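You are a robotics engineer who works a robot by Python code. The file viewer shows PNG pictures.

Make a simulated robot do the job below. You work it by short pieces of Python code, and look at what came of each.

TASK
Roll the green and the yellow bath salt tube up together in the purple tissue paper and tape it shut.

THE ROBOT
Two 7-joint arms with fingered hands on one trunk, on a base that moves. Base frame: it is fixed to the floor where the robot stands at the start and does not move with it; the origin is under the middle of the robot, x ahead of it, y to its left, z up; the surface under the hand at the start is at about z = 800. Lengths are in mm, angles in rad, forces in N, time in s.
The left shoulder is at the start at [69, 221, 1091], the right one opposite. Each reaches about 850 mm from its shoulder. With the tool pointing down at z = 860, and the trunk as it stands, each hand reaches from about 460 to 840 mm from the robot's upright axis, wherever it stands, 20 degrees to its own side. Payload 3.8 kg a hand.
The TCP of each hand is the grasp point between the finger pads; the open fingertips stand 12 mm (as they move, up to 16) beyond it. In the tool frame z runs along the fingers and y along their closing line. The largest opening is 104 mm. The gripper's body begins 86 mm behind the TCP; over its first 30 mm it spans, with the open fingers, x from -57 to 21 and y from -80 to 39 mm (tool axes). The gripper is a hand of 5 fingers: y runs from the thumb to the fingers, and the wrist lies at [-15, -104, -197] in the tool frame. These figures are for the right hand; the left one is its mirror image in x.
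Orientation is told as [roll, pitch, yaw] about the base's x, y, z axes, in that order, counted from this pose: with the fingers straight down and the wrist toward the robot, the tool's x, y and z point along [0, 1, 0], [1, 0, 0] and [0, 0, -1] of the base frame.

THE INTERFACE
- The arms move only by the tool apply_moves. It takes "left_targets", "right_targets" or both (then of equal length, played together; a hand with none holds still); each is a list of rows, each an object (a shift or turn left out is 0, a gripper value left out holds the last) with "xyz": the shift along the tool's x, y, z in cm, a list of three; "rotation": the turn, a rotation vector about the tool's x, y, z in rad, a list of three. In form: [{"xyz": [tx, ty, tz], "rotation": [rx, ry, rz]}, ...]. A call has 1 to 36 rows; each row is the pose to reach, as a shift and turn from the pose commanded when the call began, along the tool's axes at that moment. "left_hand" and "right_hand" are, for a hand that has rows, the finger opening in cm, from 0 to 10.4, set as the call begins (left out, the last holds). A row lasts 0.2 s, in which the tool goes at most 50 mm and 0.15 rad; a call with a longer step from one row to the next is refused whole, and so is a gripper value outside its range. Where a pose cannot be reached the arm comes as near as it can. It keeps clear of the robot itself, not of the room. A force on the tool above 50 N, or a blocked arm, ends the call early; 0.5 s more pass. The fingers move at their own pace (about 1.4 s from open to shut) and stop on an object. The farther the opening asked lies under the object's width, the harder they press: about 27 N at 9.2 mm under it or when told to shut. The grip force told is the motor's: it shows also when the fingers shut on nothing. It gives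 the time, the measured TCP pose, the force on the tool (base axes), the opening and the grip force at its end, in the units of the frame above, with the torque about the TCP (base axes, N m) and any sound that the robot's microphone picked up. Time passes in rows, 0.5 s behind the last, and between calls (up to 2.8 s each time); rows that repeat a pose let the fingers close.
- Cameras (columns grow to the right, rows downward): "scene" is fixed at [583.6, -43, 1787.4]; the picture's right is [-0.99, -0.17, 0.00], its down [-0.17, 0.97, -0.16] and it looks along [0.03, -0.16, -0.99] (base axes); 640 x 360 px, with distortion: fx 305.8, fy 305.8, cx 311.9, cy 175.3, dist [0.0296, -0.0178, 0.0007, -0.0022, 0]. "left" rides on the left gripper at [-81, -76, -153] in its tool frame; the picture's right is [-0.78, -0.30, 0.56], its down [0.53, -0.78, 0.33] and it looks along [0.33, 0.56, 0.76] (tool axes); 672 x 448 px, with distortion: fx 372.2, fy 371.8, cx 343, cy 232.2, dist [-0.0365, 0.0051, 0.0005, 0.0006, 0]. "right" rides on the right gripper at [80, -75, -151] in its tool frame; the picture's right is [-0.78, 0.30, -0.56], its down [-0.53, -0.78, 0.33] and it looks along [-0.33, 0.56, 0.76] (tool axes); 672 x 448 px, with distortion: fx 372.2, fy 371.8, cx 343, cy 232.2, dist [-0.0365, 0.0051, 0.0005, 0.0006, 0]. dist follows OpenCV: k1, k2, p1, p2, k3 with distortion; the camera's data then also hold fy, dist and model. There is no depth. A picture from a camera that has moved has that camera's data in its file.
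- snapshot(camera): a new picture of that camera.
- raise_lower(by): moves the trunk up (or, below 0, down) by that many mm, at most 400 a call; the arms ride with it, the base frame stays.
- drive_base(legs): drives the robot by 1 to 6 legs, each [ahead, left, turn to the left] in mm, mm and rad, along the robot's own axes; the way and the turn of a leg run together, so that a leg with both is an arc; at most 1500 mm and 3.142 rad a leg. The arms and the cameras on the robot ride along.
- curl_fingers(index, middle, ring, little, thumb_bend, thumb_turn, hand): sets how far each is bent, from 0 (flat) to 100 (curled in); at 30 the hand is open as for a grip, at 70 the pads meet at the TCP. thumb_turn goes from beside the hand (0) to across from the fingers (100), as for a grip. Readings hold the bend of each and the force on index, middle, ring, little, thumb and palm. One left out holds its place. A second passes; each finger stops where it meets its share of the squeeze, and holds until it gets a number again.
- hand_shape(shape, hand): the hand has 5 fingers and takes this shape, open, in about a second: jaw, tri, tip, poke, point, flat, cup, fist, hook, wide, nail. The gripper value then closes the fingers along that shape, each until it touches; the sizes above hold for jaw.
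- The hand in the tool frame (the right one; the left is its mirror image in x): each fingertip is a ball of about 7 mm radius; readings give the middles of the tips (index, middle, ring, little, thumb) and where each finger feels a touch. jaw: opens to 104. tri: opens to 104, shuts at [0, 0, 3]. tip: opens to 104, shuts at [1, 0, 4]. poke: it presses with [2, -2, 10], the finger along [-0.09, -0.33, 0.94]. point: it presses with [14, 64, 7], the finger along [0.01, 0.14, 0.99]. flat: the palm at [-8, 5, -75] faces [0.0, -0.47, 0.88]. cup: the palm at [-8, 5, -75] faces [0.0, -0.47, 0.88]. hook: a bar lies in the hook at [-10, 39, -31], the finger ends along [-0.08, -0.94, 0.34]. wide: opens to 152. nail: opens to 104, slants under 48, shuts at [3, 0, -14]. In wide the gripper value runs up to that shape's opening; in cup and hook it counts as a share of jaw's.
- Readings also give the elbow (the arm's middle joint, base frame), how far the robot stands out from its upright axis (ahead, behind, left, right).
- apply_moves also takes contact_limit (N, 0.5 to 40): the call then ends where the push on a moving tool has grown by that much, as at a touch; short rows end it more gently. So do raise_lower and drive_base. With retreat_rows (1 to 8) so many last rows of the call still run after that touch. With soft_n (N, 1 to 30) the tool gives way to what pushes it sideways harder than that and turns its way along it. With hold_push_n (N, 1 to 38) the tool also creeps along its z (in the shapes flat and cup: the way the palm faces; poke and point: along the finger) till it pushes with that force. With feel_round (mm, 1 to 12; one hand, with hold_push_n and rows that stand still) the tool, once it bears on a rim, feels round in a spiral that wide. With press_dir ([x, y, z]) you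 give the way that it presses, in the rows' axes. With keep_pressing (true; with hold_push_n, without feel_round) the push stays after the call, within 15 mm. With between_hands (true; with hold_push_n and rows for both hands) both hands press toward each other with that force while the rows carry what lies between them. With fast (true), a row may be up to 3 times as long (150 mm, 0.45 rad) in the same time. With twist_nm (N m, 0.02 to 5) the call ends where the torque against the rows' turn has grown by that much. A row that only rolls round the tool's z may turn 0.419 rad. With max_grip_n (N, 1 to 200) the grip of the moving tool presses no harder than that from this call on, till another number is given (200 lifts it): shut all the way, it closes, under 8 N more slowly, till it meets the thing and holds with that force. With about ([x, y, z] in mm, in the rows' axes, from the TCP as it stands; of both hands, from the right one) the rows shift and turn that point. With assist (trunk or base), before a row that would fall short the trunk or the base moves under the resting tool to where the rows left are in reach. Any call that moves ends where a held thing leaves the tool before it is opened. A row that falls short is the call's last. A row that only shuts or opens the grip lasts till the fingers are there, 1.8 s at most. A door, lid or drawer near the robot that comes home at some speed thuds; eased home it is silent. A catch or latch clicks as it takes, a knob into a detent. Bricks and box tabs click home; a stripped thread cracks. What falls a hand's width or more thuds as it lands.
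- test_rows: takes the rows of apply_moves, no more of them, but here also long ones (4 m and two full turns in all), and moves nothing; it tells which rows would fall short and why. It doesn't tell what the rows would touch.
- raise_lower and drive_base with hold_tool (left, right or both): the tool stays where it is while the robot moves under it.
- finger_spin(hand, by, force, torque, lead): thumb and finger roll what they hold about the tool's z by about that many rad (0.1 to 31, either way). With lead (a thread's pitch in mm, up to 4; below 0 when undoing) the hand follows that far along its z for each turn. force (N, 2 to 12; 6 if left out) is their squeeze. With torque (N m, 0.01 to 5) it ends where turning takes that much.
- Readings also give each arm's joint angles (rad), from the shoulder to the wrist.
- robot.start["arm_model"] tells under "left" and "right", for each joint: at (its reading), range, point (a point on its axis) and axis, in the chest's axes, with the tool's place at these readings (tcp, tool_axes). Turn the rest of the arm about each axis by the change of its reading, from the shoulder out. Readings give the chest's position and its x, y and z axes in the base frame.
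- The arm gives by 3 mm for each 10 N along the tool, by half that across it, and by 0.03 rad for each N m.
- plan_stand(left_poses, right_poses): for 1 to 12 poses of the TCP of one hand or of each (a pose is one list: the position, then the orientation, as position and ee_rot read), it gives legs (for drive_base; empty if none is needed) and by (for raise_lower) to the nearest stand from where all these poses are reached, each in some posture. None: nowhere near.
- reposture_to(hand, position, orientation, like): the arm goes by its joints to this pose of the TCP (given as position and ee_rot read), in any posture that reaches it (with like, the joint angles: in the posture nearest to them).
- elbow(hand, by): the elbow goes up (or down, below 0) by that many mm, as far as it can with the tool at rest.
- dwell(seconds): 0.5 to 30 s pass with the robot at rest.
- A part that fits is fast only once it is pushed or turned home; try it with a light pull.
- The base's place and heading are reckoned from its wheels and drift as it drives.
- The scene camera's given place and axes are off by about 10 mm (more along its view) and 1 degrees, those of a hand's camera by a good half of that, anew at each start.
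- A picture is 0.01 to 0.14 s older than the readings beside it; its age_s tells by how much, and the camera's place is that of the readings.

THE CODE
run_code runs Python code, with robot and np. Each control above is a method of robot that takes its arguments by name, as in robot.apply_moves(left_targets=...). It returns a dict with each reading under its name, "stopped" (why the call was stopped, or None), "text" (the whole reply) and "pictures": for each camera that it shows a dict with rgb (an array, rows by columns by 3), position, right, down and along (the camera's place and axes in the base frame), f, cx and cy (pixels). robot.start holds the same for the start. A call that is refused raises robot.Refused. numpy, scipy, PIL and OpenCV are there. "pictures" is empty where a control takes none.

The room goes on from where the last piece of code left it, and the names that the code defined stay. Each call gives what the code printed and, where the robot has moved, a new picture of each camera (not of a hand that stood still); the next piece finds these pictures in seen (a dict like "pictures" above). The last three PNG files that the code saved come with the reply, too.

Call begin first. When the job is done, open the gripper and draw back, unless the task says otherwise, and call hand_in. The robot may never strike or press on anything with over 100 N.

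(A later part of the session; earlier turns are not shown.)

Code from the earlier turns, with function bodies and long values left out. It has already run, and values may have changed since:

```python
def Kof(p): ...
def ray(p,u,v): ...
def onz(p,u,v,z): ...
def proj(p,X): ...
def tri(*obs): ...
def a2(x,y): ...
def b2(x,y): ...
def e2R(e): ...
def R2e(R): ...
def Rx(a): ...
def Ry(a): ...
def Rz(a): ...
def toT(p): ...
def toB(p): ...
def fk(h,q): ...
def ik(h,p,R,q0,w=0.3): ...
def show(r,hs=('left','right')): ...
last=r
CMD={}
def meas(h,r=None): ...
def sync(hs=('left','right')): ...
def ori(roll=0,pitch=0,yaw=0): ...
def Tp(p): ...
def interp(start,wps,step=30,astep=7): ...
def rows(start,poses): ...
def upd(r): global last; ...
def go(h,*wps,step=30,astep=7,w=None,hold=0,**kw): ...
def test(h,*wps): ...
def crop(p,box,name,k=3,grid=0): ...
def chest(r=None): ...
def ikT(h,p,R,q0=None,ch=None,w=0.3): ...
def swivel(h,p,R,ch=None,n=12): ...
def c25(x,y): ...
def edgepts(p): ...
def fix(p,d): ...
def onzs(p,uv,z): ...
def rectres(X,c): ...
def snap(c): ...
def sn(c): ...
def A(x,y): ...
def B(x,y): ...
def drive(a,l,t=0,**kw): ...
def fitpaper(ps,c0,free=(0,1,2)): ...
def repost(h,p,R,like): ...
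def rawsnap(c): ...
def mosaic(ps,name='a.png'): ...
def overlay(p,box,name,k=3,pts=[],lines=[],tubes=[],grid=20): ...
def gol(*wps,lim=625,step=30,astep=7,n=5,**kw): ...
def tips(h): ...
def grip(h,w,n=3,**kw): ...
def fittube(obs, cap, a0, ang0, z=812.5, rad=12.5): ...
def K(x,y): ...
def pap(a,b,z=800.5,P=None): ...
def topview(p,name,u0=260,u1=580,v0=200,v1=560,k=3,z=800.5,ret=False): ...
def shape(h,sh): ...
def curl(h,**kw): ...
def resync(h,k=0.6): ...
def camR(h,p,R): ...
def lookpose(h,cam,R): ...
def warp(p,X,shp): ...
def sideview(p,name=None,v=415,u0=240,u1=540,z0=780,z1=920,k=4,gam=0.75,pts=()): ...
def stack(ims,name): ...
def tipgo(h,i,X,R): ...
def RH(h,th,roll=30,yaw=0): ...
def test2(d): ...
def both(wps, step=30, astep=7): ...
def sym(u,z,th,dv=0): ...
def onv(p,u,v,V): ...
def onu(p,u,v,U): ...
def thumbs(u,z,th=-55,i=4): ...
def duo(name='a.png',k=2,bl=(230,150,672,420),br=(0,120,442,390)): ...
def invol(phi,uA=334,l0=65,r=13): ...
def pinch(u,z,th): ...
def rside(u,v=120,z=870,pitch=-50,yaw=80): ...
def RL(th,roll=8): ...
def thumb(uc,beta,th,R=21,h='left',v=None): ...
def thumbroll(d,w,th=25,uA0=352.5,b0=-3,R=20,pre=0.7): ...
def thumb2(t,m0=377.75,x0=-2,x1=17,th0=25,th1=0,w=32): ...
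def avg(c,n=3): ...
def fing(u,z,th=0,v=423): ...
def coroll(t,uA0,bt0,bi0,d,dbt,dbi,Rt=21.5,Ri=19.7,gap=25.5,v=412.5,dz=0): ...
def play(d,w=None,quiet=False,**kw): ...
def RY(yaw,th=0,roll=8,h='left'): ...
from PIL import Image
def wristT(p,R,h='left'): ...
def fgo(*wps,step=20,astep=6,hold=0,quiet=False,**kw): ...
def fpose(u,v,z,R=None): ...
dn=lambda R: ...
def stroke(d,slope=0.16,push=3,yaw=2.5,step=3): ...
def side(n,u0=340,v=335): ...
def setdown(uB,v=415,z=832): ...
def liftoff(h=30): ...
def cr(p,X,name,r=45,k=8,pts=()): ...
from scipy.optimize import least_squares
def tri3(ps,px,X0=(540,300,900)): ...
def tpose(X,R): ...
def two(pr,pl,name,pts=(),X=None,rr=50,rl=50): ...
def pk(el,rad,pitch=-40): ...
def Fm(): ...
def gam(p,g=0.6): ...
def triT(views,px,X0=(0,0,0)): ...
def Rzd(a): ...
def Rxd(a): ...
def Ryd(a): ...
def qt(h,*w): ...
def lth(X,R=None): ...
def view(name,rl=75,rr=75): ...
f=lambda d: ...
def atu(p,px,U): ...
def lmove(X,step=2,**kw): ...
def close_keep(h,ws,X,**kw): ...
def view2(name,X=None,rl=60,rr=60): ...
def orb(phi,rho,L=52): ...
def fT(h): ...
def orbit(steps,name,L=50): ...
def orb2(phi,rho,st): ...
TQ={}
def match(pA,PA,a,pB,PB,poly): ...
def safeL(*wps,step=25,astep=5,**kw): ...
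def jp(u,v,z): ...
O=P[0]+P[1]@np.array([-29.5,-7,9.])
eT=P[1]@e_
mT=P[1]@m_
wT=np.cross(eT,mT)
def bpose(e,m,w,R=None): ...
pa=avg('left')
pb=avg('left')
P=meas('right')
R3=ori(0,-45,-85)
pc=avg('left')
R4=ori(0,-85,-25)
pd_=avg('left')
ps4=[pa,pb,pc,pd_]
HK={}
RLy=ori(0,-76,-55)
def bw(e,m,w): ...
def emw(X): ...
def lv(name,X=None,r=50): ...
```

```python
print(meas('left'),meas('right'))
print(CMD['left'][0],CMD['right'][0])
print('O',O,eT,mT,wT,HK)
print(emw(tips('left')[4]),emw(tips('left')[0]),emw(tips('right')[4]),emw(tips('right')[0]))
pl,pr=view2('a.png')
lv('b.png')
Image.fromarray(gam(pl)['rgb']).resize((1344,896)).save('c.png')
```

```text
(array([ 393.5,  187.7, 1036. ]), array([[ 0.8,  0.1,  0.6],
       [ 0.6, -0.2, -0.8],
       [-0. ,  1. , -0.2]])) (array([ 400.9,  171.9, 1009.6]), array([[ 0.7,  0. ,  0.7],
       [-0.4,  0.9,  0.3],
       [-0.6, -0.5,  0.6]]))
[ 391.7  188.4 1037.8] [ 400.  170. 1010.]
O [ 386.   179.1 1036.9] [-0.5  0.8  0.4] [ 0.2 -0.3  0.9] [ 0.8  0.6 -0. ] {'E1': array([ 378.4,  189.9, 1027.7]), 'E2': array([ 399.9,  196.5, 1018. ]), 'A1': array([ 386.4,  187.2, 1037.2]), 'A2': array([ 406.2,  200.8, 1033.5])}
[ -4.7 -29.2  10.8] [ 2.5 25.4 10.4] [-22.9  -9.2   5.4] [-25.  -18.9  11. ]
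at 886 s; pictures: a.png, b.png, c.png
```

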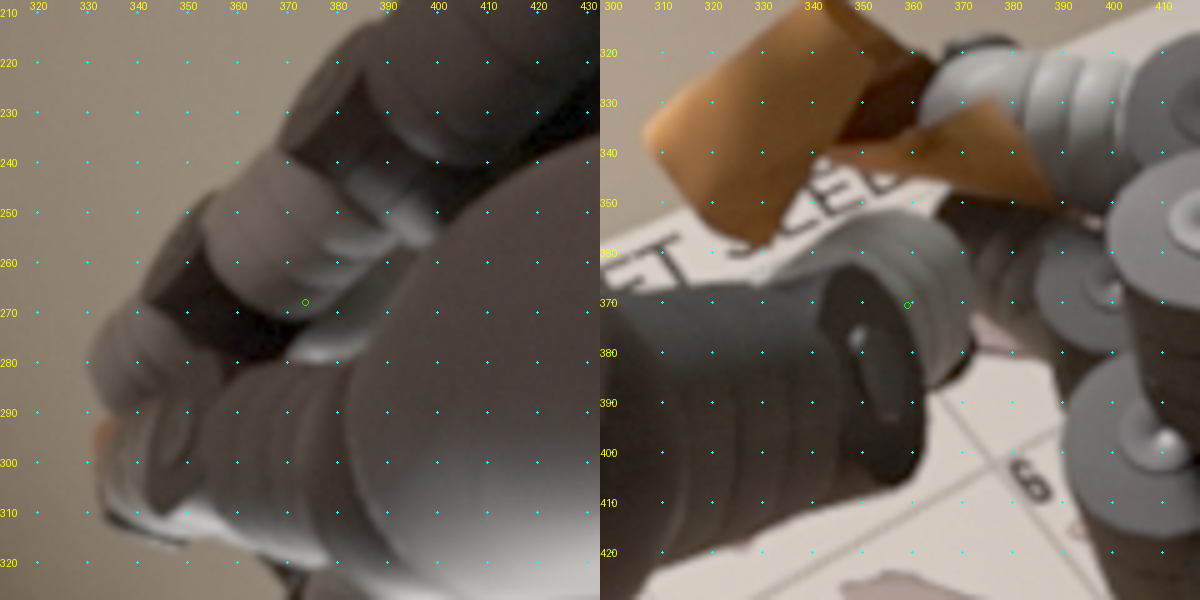

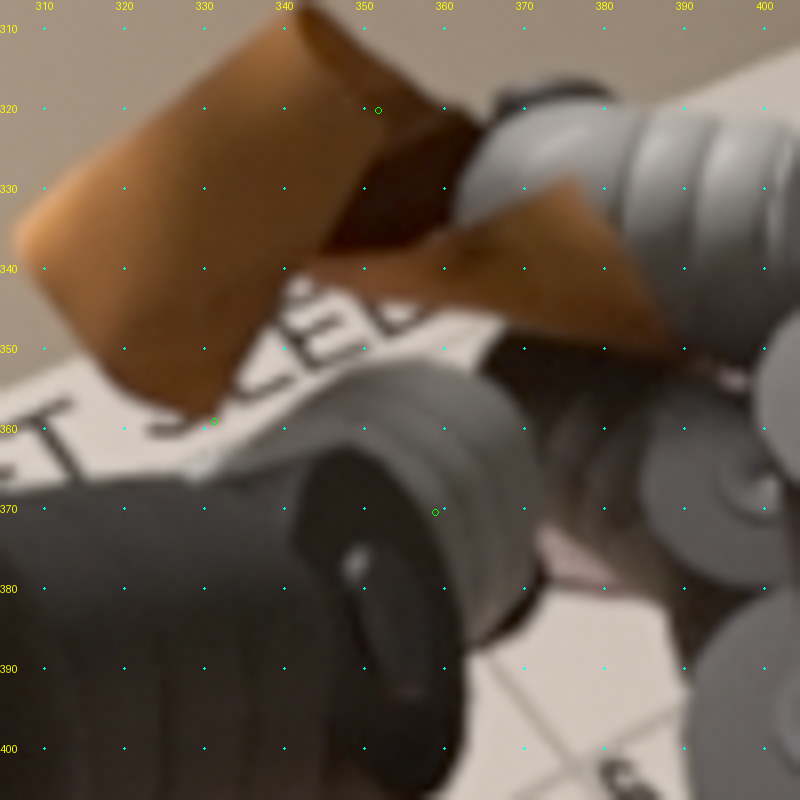

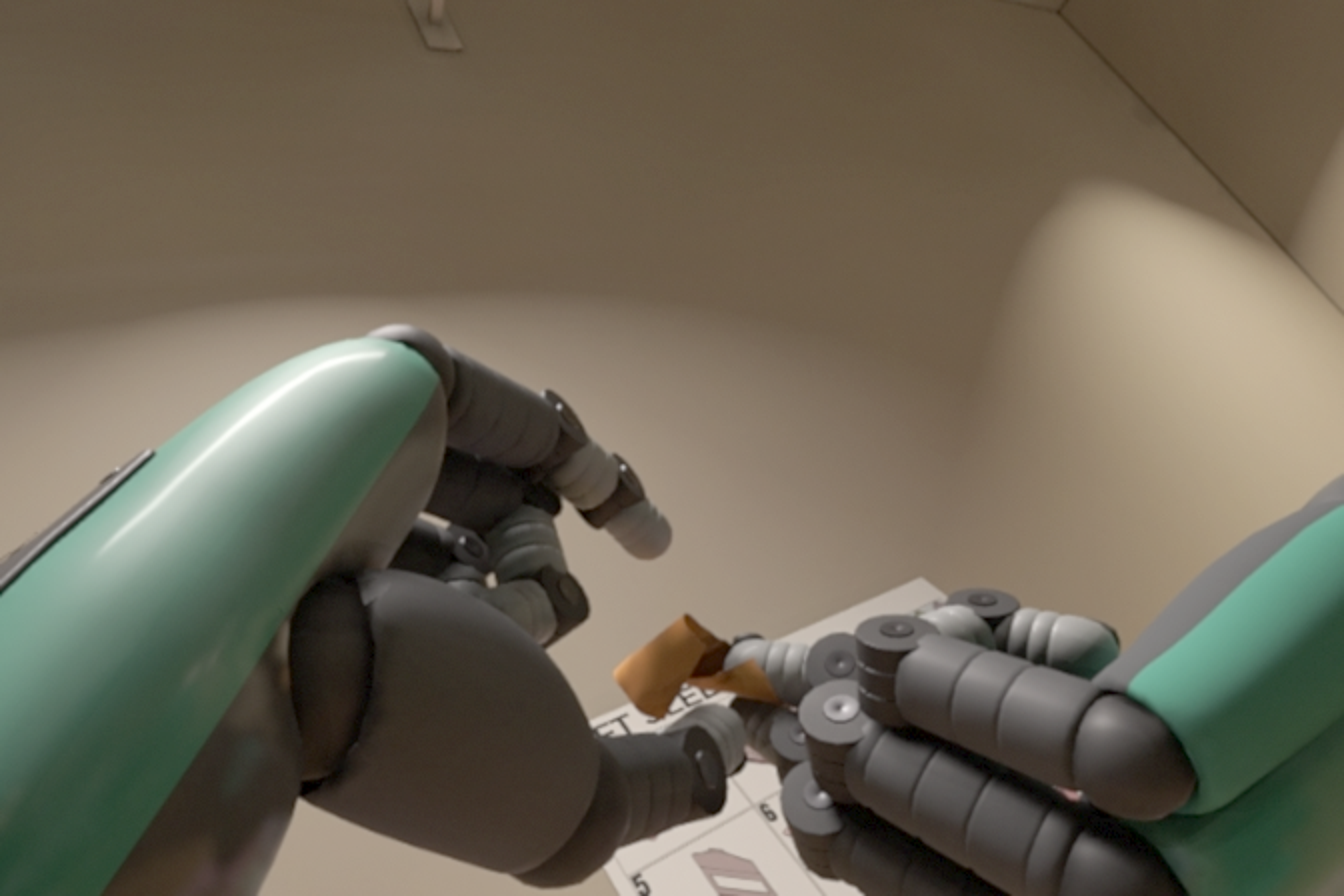

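```python
lmove(bw(-4.5,-21.2,11),step=2,hold=2)
print(emw(tips('left')[4]),fT('left'),fT('right'),last['left_contact_force'] if 'left_contact_force' in last else None)
lv('a.png')
print(last['text'][:1800])
```

```text
[ -4.1 -20.6  10.7] [-0.3  0.1 -0. ] [ 0.4 -0.3  0.1] [1.0, 0.2, 0.0]
time_s: 887.5
left_position: [362.3, -243.0, 1044.2]
left_ee_rot: [-0.024, -1.32, -1.966]
left_contact_force: [1.0, 0.2, 0.0]
left_mean force: [-0.09, 0.29, -0.02]
left_ft_torque: [0.01, 0.02, -0.01]
left_gripper_width: 40.8
left_gripper_force: 0.0
left_shape: tip
left_bend: [54.0, 93.0, 95.0, 96.0, 54.0, 100.0]
left_finger forces: [0.1, 0.0, 0.1, 0.0, 0.0, 0.1]
left_fingertips: [[-0.7, 27.0, 3.4], [9.5, -4.4, -47.2], [24.6, -6.3, -54.3], [36.5, -8.6, -61.9], [-0.1, -28.1, 3.1]]
left_joint angles: [0.476, 0.476, -0.216, 2.014, 1.984, -0.468, -1.141]
left_elbow: [424.8, 241.1, 844.4]
right_position: [353.8, -255.0, 1009.6]
right_ee_rot: [-2.322, 0.536, 0.524]
right_contact_force: [0.5, 0.6, -0.6]
right_mean force: [-0.08, -0.51, 0.06]
right_ft_torque: [0.02, 0.01, -0.01]
right_gripper_width: 0.4
right_gripper_force: 8.3
right_shape: tip
right_bend: [71.0, 100.0, 100.0, 100.0, 70.0, 100.0]
right_finger forces: [0.0, 0.0, 0.0, 0.0, 0.1, 0.0]
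right_fingertips: [[1.9, 0.2, 2.7], [-8.6, -2.3, -58.4], [-25.3, -3.9, -65.5], [-37.4, -5.9, -70.5], [-5.0, -8.8, 4.3]]
right_joint angles: [0.99, 0.745, -1.126, 2.04, 2.346, 0.197, 2.471]
right_elbow: [-184.3, -200.1, 933.6]
left joints allow a turn about the tool's z of: [2.967, -1.047]
trunk travel left (down, up): [-173.0, 283.0]
robot x, y, heading: [37.6, 210.2, -1.048]
stands out: [581.0, 360.0, 421.0, 470.0]
chest position: [52.7, 182.6, 1097.0]
chest axes: [[0.4925, -0.845, -0.2084], [0.864, 0.5035, 0.0], [0.1049, -0.18, 0.9781]]
stops so far: 2
at 887 s; pictures: scene, left, a.png
```

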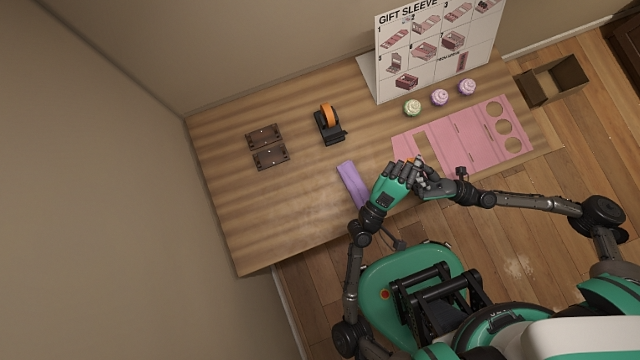

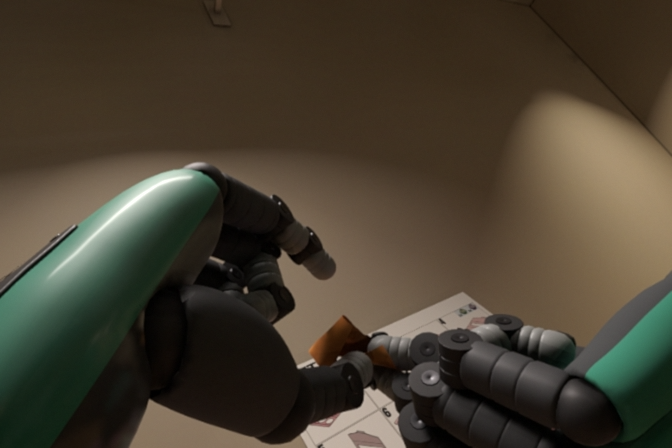

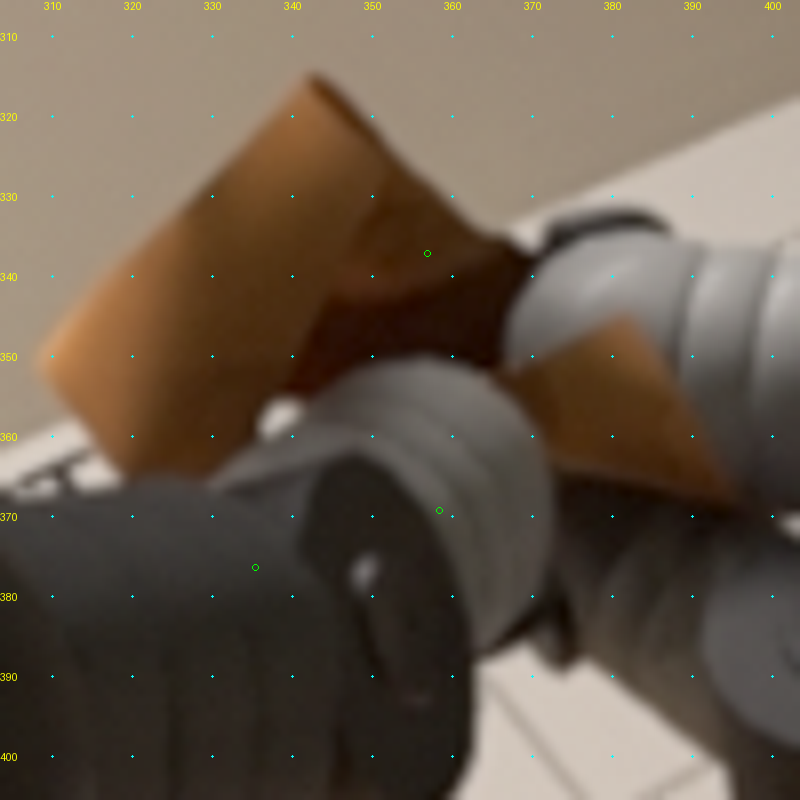

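```python
lmove(bw(1.7,-19.3,11),step=1.5,hold=2)
print(emw(tips('left')[4]),fT('left'),fT('right'))
lv('a.png')
```

```text
[  2.3 -19.2  12.2] [0.  0.2 0. ] [0.5 0.2 0.1]
at 889 s; pictures: scene, left, a.png
```

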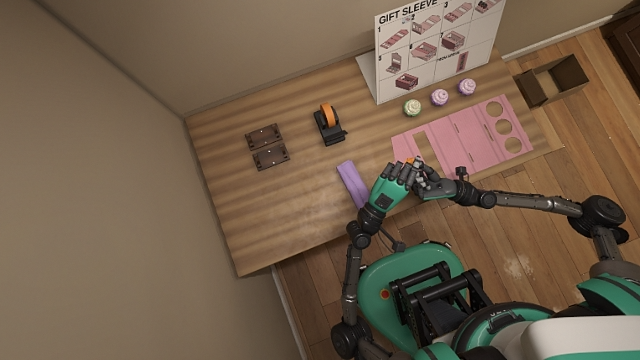

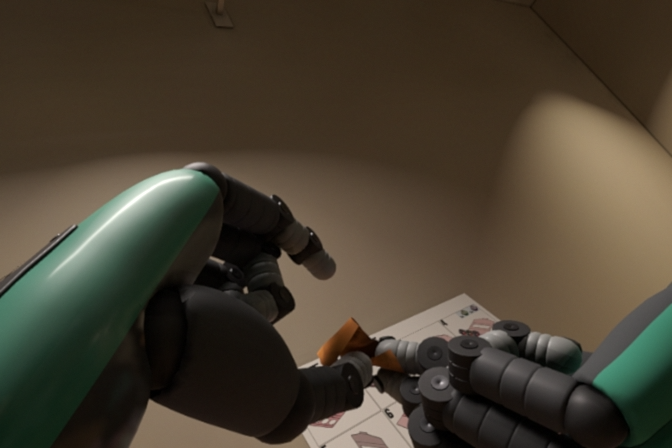

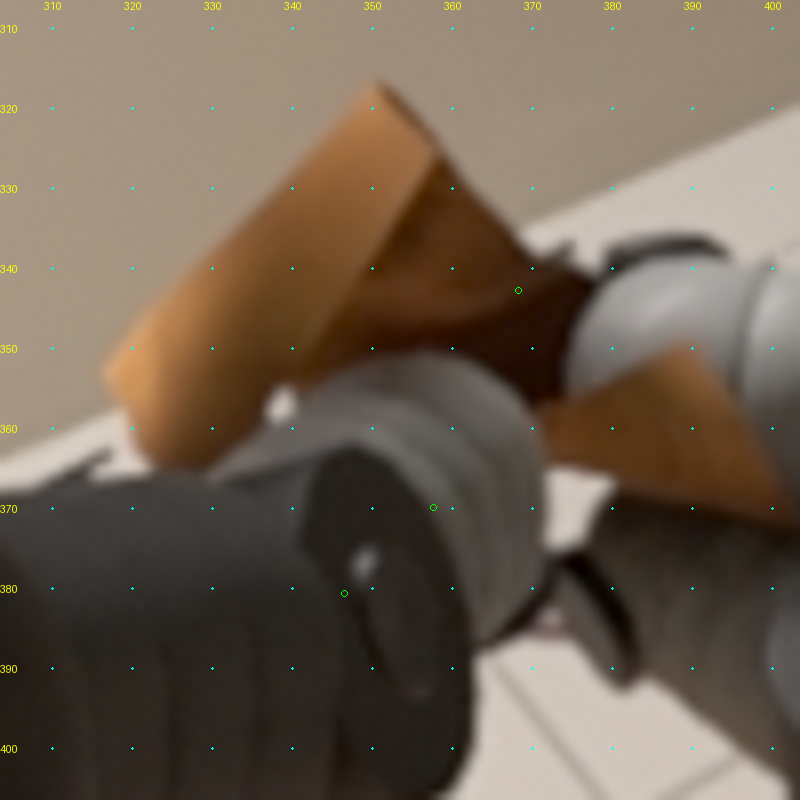

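```python
lmove(bw(5.2,-15.3,12.5),step=1.5,hold=2)
print(emw(tips('left')[4]),fT('left'),fT('right'))
lv('a.png')
ps=avg('scene',4)
cr(gam(ps),tips('left')[4],'b.png',r=22,k=18,pts=list(tips('left')[[0,4]])+list(tips('right')[[0,4]]));
```

```text
[  4.2 -14.9  11.9] [-0.2 -0.3 -0.2] [-0.1 -0.2 -0.2]
at 890 s; pictures: scene, left, a.png, b.png
```

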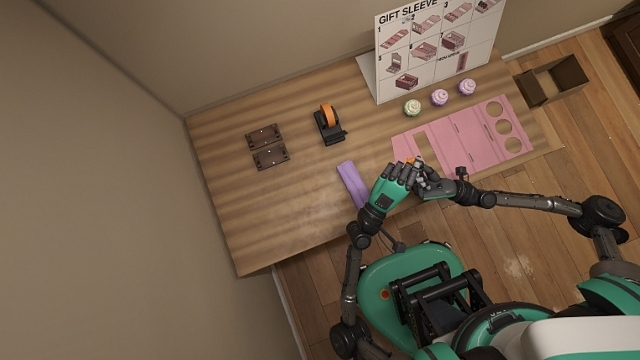

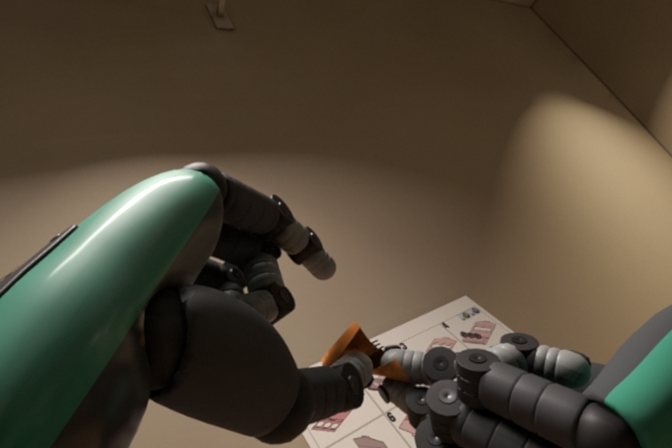

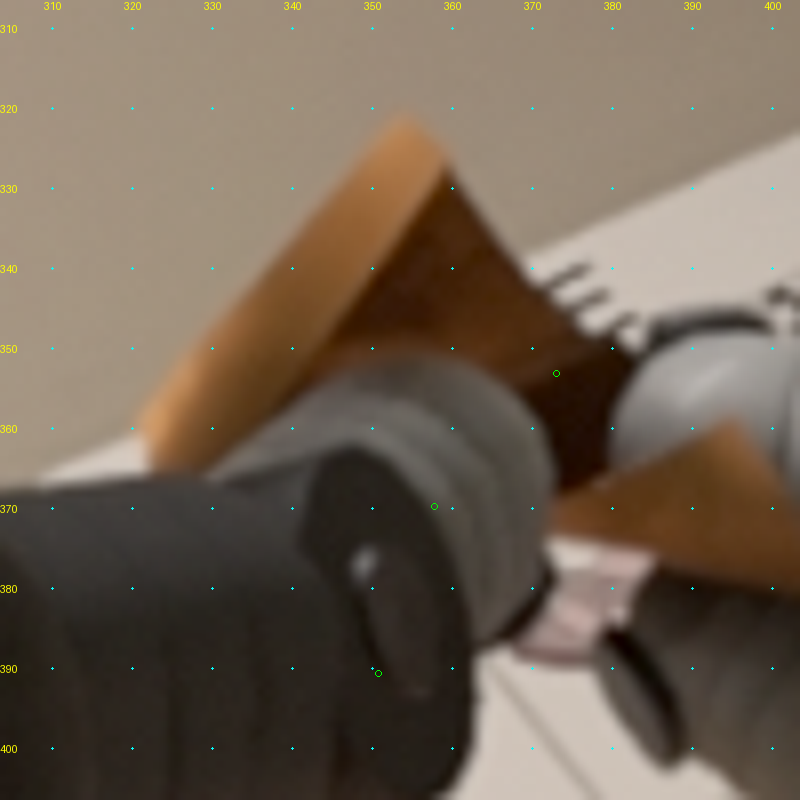

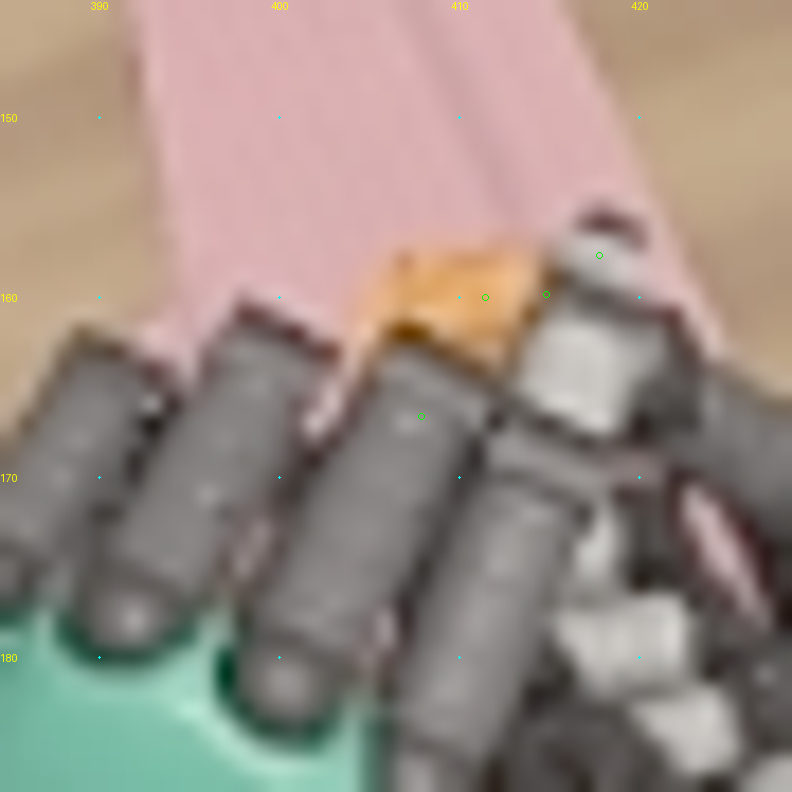

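```python
lmove(bw(9,-10.5,13),step=1.5,hold=2)
print(emw(tips('left')[4]),fT('left'),fT('right'))
lv('a.png')
ps=avg('scene',4)
cr(gam(ps),tips('left')[4],'b.png',r=22,k=18,pts=list(tips('left')[[0,4]])+list(tips('right')[[0,4]]));
```

```text
[  9.6 -11.4  12.4] [-0.   0.1  0.2] [0.  0.6 0.2]
at 892 s; pictures: scene, left, a.png, b.png
```

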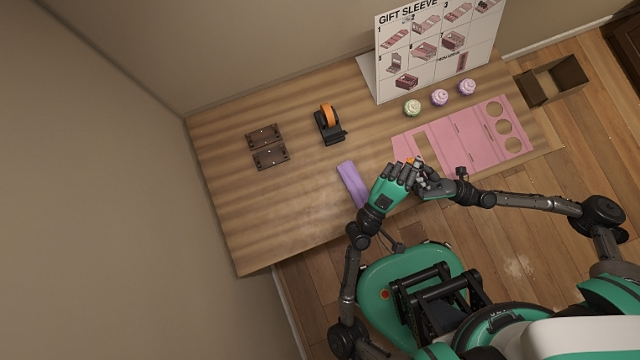

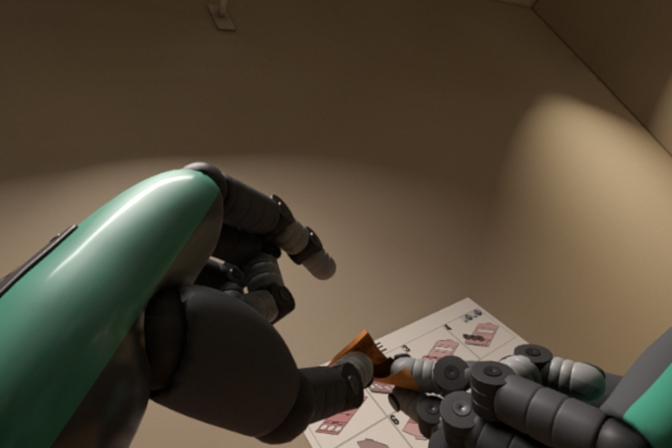

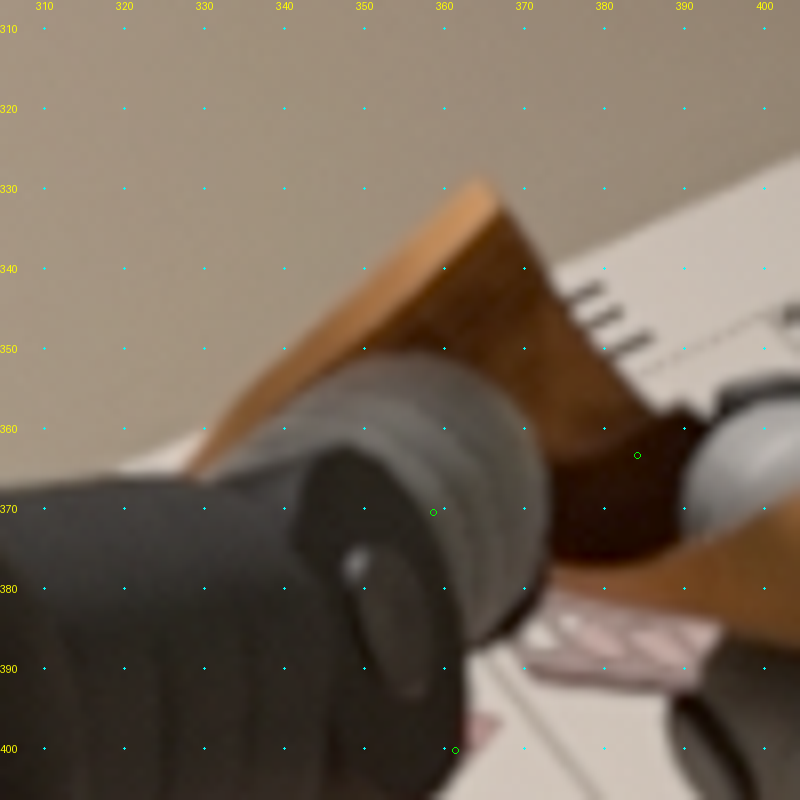

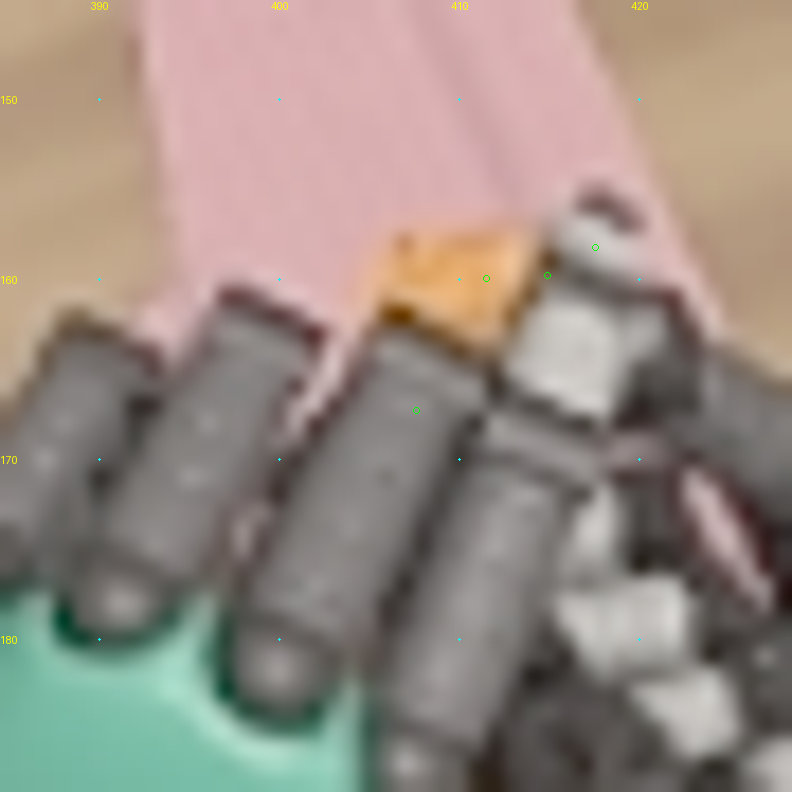

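```python
pl=avg('left',3)
def ray(p,px):
    c=None
    f=lambda x:np.array(proj(p,C+d0*170+x[0]*a1+x[1]*a2)).ravel()[:2]-np.array(px)
    C=toT(np.array(p['position'])); d0=toT(np.array(p['along'])); a1=toT(np.array(p['right'])); a2=toT(np.array(p['down']))
    s=least_squares(f,[0,0]); X=C+d0*170+s.x[0]*a1+s.x[1]*a2
    return C,(X-C)/np.linalg.norm(X-C)
for nm,px in [('E2',(367,332)),('A2',(364.5,329)),('E1',(329,366)),('tang',(342,354)),('far',(387,358))]:
    C,d=ray(pl,px)
    print(nm,[emw(C+d*t) for t in (155,160,165,170,175,180,185,190,195,200)])
print(emw(C), np.linalg.norm(tips('left')[4]-C))
p,R=meas('left'); print([np.round([a@eT,a@mT,a@wT],2) for a in R.T])
```

```text
E2 [array([ 317.1, -149.8, -180.6]), array([ 314.9, -149.2, -176.2]), array([ 312.6, -148.7, -171.8]), array([ 310.4, -148.2, -167.3]), array([ 308.1, -147.6, -162.9]), array([ 305.9, -147.1, -158.5]), array([ 303.6, -146.5, -154. ]), array([ 301.4, -146. , -149.6]), array([ 299.1, -145.5, -145.2]), array([ 296.9, -144.9, -140.7])]
A2 [array([ 315.8, -150.6, -181.2]), array([ 313.5, -150.1, -176.8]), array([ 311.2, -149.5, -172.4]), array([ 308.9, -149. , -168. ]), array([ 306.6, -148.5, -163.5]), array([ 304.4, -148. , -159.1]), array([ 302.1, -147.5, -154.7]), array([ 299.8, -147. , -150.3]), array([ 297.5, -146.5, -145.9]), array([ 295.2, -146. , -141.5])]
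E1 [array([ 300.7, -136.8, -192.7]), array([ 297.9, -135.9, -188.6]), array([ 295.1, -134.9, -184.6]), array([ 292.3, -134. , -180.5]), array([ 289.6, -133. , -176.5]), array([ 286.8, -132.1, -172.4]), array([ 284. , -131.1, -168.4]), array([ 281.2, -130.1, -164.3]), array([ 278.4, -129.2, -160.3]), array([ 275.7, -128.2, -156.3])]
tang [array([ 305.4, -140.7, -188.7]), array([ 302.7, -139.9, -184.6]), array([ 300.1, -139.1, -180.4]), array([ 297.5, -138.2, -176.2]), array([ 294.8, -137.4, -172. ]), array([ 292.2, -136.6, -167.9]), array([ 289.6, -135.8, -163.7]), array([ 287. , -134.9, -159.5]), array([ 284.3, -134.1, -155.4]), array([ 281.7, -133.3, -151.2])]
far [array([ 328.9, -142. , -176.4]), array([ 327.1, -141.2, -171.8]), array([ 325.2, -140.4, -167.2]), array([ 323.3, -139.6, -162.7]), array([ 321.5, -138.8, -158.1]), array([ 319.6, -138. , -153.5]), array([ 317.7, -137.3, -149. ]), array([ 315.9, -136.5, -144.4]), array([ 314. , -135.7, -139.8]), array([ 312.1, -134.9, -135.2])]
[ 386.8 -166.5 -318.1] 524.9935568645998
[array([ 0., -0.,  1.]), array([0.1, 1. , 0. ]), array([-1. ,  0.1,  0. ])]
at 892 s; pictures: none, as the robot has not moved
```

```python
print(pl['position'], camR('left',*meas('left')))
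```

```text
[ 233.8  275.6 1029.6] [ 230.8  282.9 1023.2]
at 892 s; pictures: none, as the robot has not moved
```

```python
def ray(p,px):
    C=np.array(p['position']); d0=np.array(p['along']); a1=np.array(p['right']); a2=np.array(p['down'])
    f=lambda x:np.array(proj(p,C+d0*170+x[0]*a1+x[1]*a2)).ravel()[:2]-np.array(px)
    s=least_squares(f,[0,0]); X=C+d0*170+s.x[0]*a1+s.x[1]*a2
    return C,(X-C)/np.linalg.norm(X-C)
for nm,px in [('E2',(367,332)),('A2',(364.5,329)),('E1',(329,366)),('tang',(342,354)),('far',(387,358))]:
    C,d=ray(pl,px)
    print(nm,[tuple(emw(C+d*t)) for t in (160,165,170,175,180,185,190,200,210)])
print(emw(C), np.linalg.norm(tips('left')[4]-C))
```

```text
E2 [(np.float64(21.5), np.float64(-3.4), np.float64(-3.1)), (np.float64(17.5), np.float64(-1.3), np.float64(-1.1)), (np.float64(13.4), np.float64(0.8), np.float64(1.0)), (np.float64(9.4), np.float64(2.9), np.float64(3.1)), (np.float64(5.4), np.float64(4.9), np.float64(5.2)), (np.float64(1.3), np.float64(7.0), np.float64(7.2)), (np.float64(-2.7), np.float64(9.1), np.float64(9.3)), (np.float64(-10.8), np.float64(13.2), np.float64(13.5)), (np.float64(-18.9), np.float64(17.4), np.float64(17.6))]
A2 [(np.float64(22.4), np.float64(-2.0), np.float64(-2.9)), (np.float64(18.4), np.float64(0.1), np.float64(-0.8)), (np.float64(14.3), np.float64(2.2), np.float64(1.3)), (np.float64(10.3), np.float64(4.3), np.float64(3.4)), (np.float64(6.3), np.float64(6.4), np.float64(5.5)), (np.float64(2.3), np.float64(8.5), np.float64(7.6)), (np.float64(-1.8), np.float64(10.6), np.float64(9.7)), (np.float64(-9.8), np.float64(14.9), np.float64(13.8)), (np.float64(-17.9), np.float64(19.1), np.float64(18.0))]
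E1 [(np.float64(28.1), np.float64(-11.6), np.float64(14.6)), (np.float64(24.2), np.float64(-9.8), np.float64(17.2)), (np.float64(20.4), np.float64(-7.9), np.float64(19.9)), (np.float64(16.5), np.float64(-6.1), np.float64(22.5)), (np.float64(12.7), np.float64(-4.3), np.float64(25.1)), (np.float64(8.9), np.float64(-2.5), np.float64(27.8)), (np.float64(5.0), np.float64(-0.7), np.float64(30.4)), (np.float64(-2.7), np.float64(3.0), np.float64(35.7)), (np.float64(-10.4), np.float64(6.6), np.float64(40.9))]
tang [(np.float64(25.7), np.float64(-8.6), np.float64(8.7)), (np.float64(21.8), np.float64(-6.6), np.float64(11.2)), (np.float64(17.8), np.float64(-4.7), np.float64(13.6)), (np.float64(13.9), np.float64(-2.8), np.float64(16.1)), (np.float64(10.0), np.float64(-0.9), np.float64(18.5)), (np.float64(6.1), np.float64(1.0), np.float64(20.9)), (np.float64(2.2), np.float64(2.9), np.float64(23.4)), (np.float64(-5.7), np.float64(6.7), np.float64(28.3)), (np.float64(-13.5), np.float64(10.5), np.float64(33.2))]
far [(np.float64(15.4), np.float64(-14.6), np.float64(-5.2)), (np.float64(11.1), np.float64(-12.9), np.float64(-3.2)), (np.float64(6.9), np.float64(-11.1), np.float64(-1.2)), (np.float64(2.6), np.float64(-9.4), np.float64(0.8)), (np.float64(-1.6), np.float64(-7.7), np.float64(2.8)), (np.float64(-5.8), np.float64(-6.0), np.float64(4.8)), (np.float64(-10.1), np.float64(-4.3), np.float64(6.8)), (np.float64(-18.6), np.float64(-0.8), np.float64(10.8)), (np.float64(-27.1), np.float64(2.6), np.float64(14.9))]
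[151.1 -69.7 -69.6] 173.67432561227844
at 892 s; pictures: none, as the robot has not moved
```

```python
lmove(bw(6.3,-10.0,12.5),step=1.5,hold=2)
print(emw(tips('left')[4]),fT('left'),fT('right'))
lv('a.png')
```

```text
[ 6.7 -9.9 13.4] [-0.3 -0.1  0.5] [-0.   0.2  0. ]
at 893 s; pictures: scene, left, a.png
```

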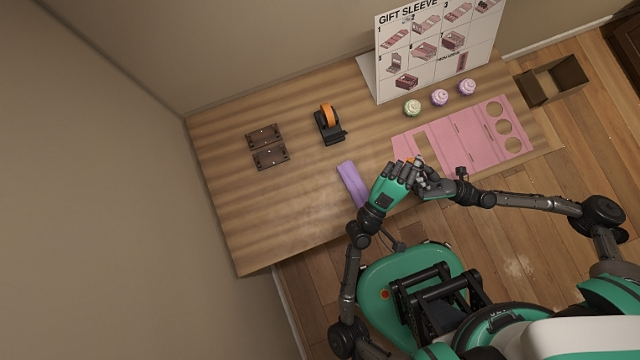

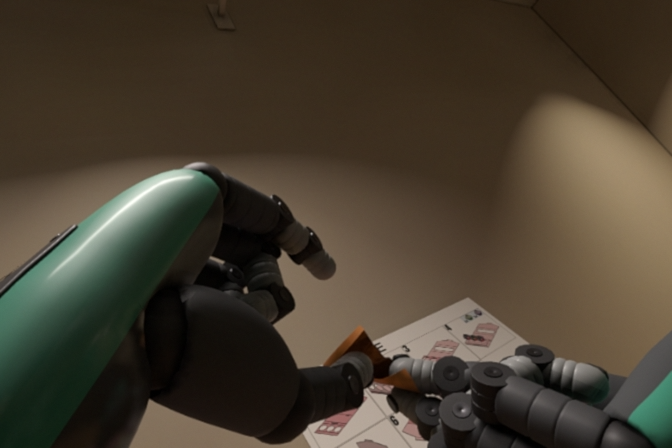

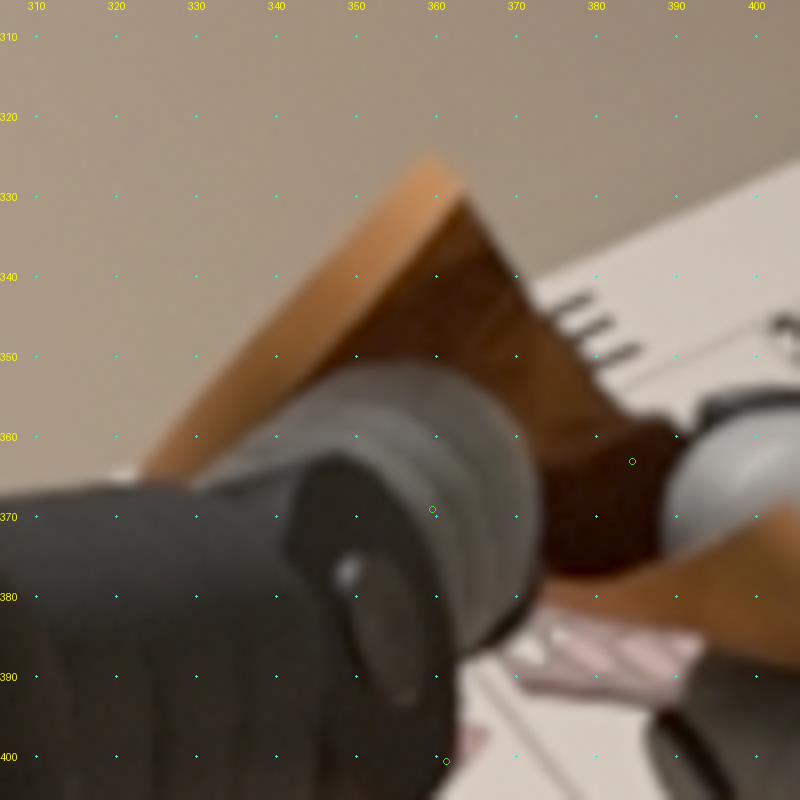

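```python
X=bw(6.7,-9.9,12.5)
close_keep('left',(34,28,22),X,max_grip_n=5)
print(emw(tips('left')[4]),emw(tips('left')[0]))
lv('a.png')
close_keep('left',(16,10),X,max_grip_n=5)
print(emw(tips('left')[4]),emw(tips('left')[0]))
lv('b.png')
```

```text
34 [ 389.5  194.9 1029.8] [ 398.   184.3 1075.1] [-0.1, 0.2, -0.5] 0.1
28 [ 390.9  193.3 1033.4] [ 397.2  184.4 1072.8] [-0.1, 0.5, -1.3] 0.0
22 [ 391.4  192.6 1032. ] [ 396.7  185.  1067.5] [0.5, -0.6, 0.0] 0.0
[ 5.5 -7.5 12.1] [10.4 28.8 12. ]
16 [ 392.   193.3 1030.6] [ 398.   187.3 1061.4] [0.5, 0.0, 0.5] 0.1
10 [ 389.1  194.3 1036.4] [ 391.6  189.6 1052.7] [-0.7, 0.1, -0.7] 0.0
[ 9.7 -4.5 11.2] [10.9 12.6 10.5]
at 898 s; pictures: scene, left, a.png, b.png
```

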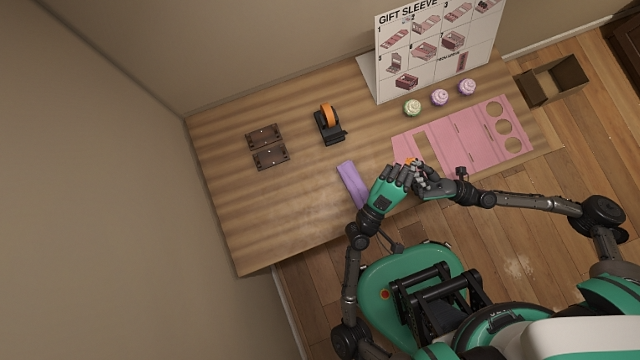

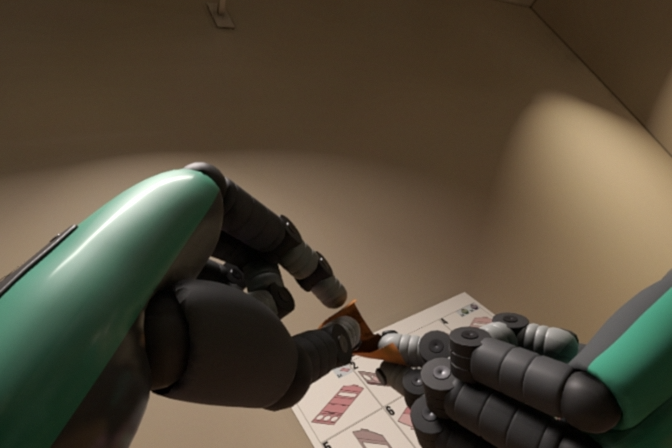

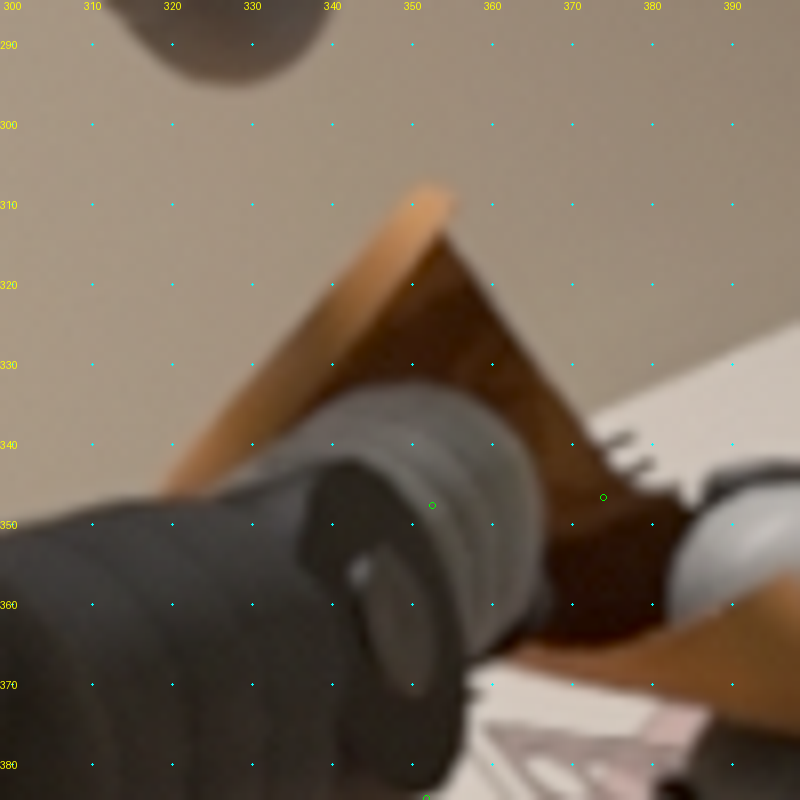

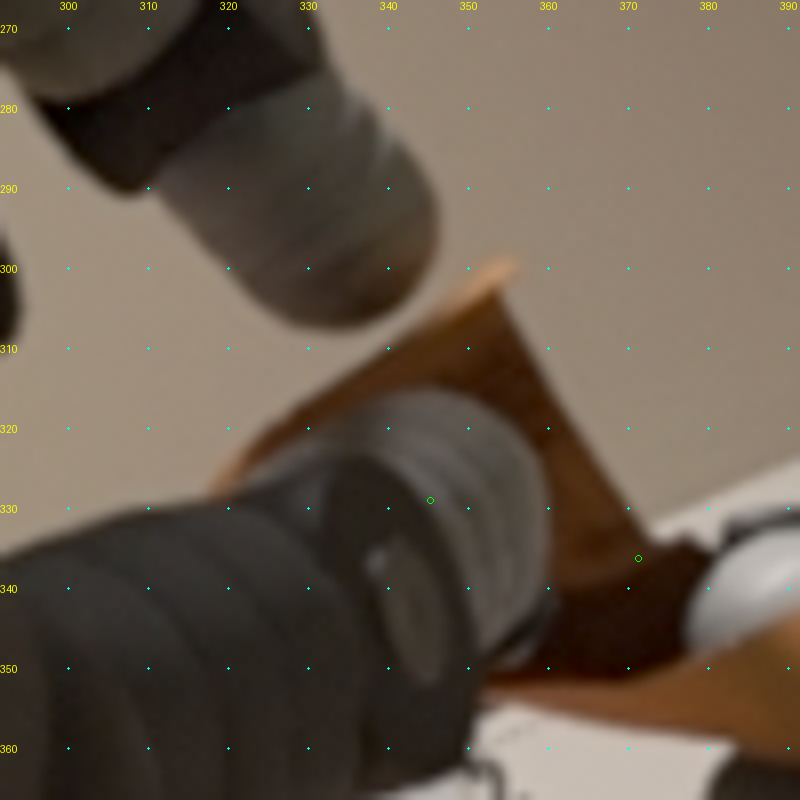

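```python
pl=avg('left',3)
def rw(p,px,w):
    C,d=ray(p,px); t=(w-(C-O)@wT)/(d@wT); return C+d*t
E1=rw(pl,(353,302),0.5);E2=rw(pl,(319,329),23)
print(emw(E1),emw(E2),np.linalg.norm(E1-E2), emw(tips('left')[4]), last['left_gripper_width'],last['left_fingertips'])
```

```text
[15.1  2.5  0.5] [13.5  0.4 23. ] 22.647421739638713 [ 9.7 -4.5 11.2] 10.0 [[-1.1, 8.0, 3.2], [8.8, -3.8, -48.8], [24.9, -7.0, -57.8], [35.5, -8.6, -63.8], [-0.3, -9.1, 2.1]]
at 898 s; pictures: none, as the robot has not moved
```

```python
lmove(bw(6.0,-6.0,11.5),step=1.5,hold=2)
pl=avg('left',3)
print(emw(tips('left')[4]),emw(tips('left')[0]),last['left_fingertips'])
lv('a.png')
```

```text
[  2.8 -10.1  14.4] [ 5.7 14.2 12.7] [[-1.6, 11.8, 3.7], [8.3, -4.0, -46.7], [24.7, -7.7, -56.5], [37.3, -8.4, -62.2], [0.2, -12.6, 3.3]]
at 899 s; pictures: scene, left, a.png
```

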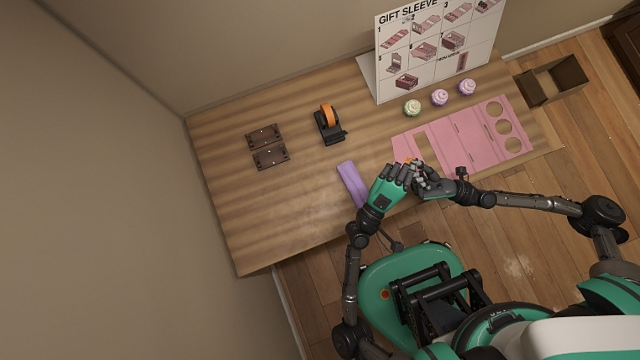

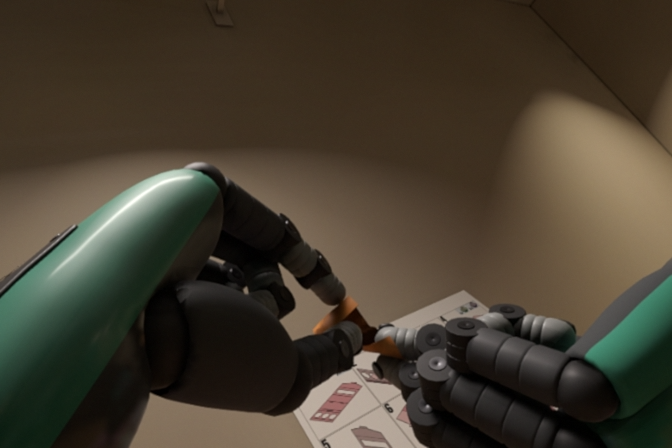

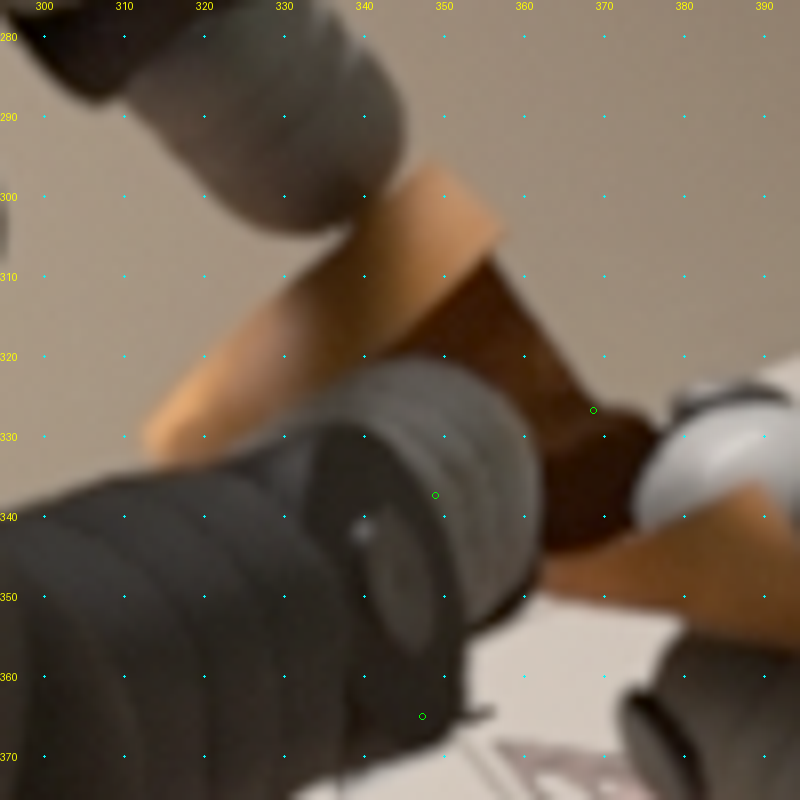

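```python
lmove(bw(8.5,-7.5,12.5),step=1.5,hold=3)
print(emw(tips('left')[4]),emw(tips('left')[0]),last['left_fingertips'])
lv('a.png')
p,R=CMD['left']
go('left',(p-R[:,1]*4.5,R),step=1.2,w=0,hold=6,quiet=True,max_grip_n=5)
print(emw(tips('left')[4]),emw(tips('left')[0]),last['left_fingertips'],last['left_gripper_force'],last['left_finger forces'],fT('left'))
lv('b.png')
```

```text
[ 9.5 -8.  10.8] [12.4 16.2  9. ] [[-1.6, 11.8, 3.7], [8.3, -4.0, -46.7], [24.7, -7.7, -56.5], [37.3, -8.4, -62.2], [0.2, -12.6, 3.3]]
[ 8.1 -5.8 13.7] [ 9.3  6.7 12.1] [[-0.5, 6.8, 4.5], [9.5, -3.5, -57.0], [25.3, -6.2, -64.0], [38.0, -6.3, -69.7], [1.1, -5.8, 3.9]] 4.8 [0.0, 0.0, 0.2, 0.0, 0.0, 0.0] [-0.2  0.5 -0.1]
at 903 s; pictures: scene, left, a.png, b.png
```

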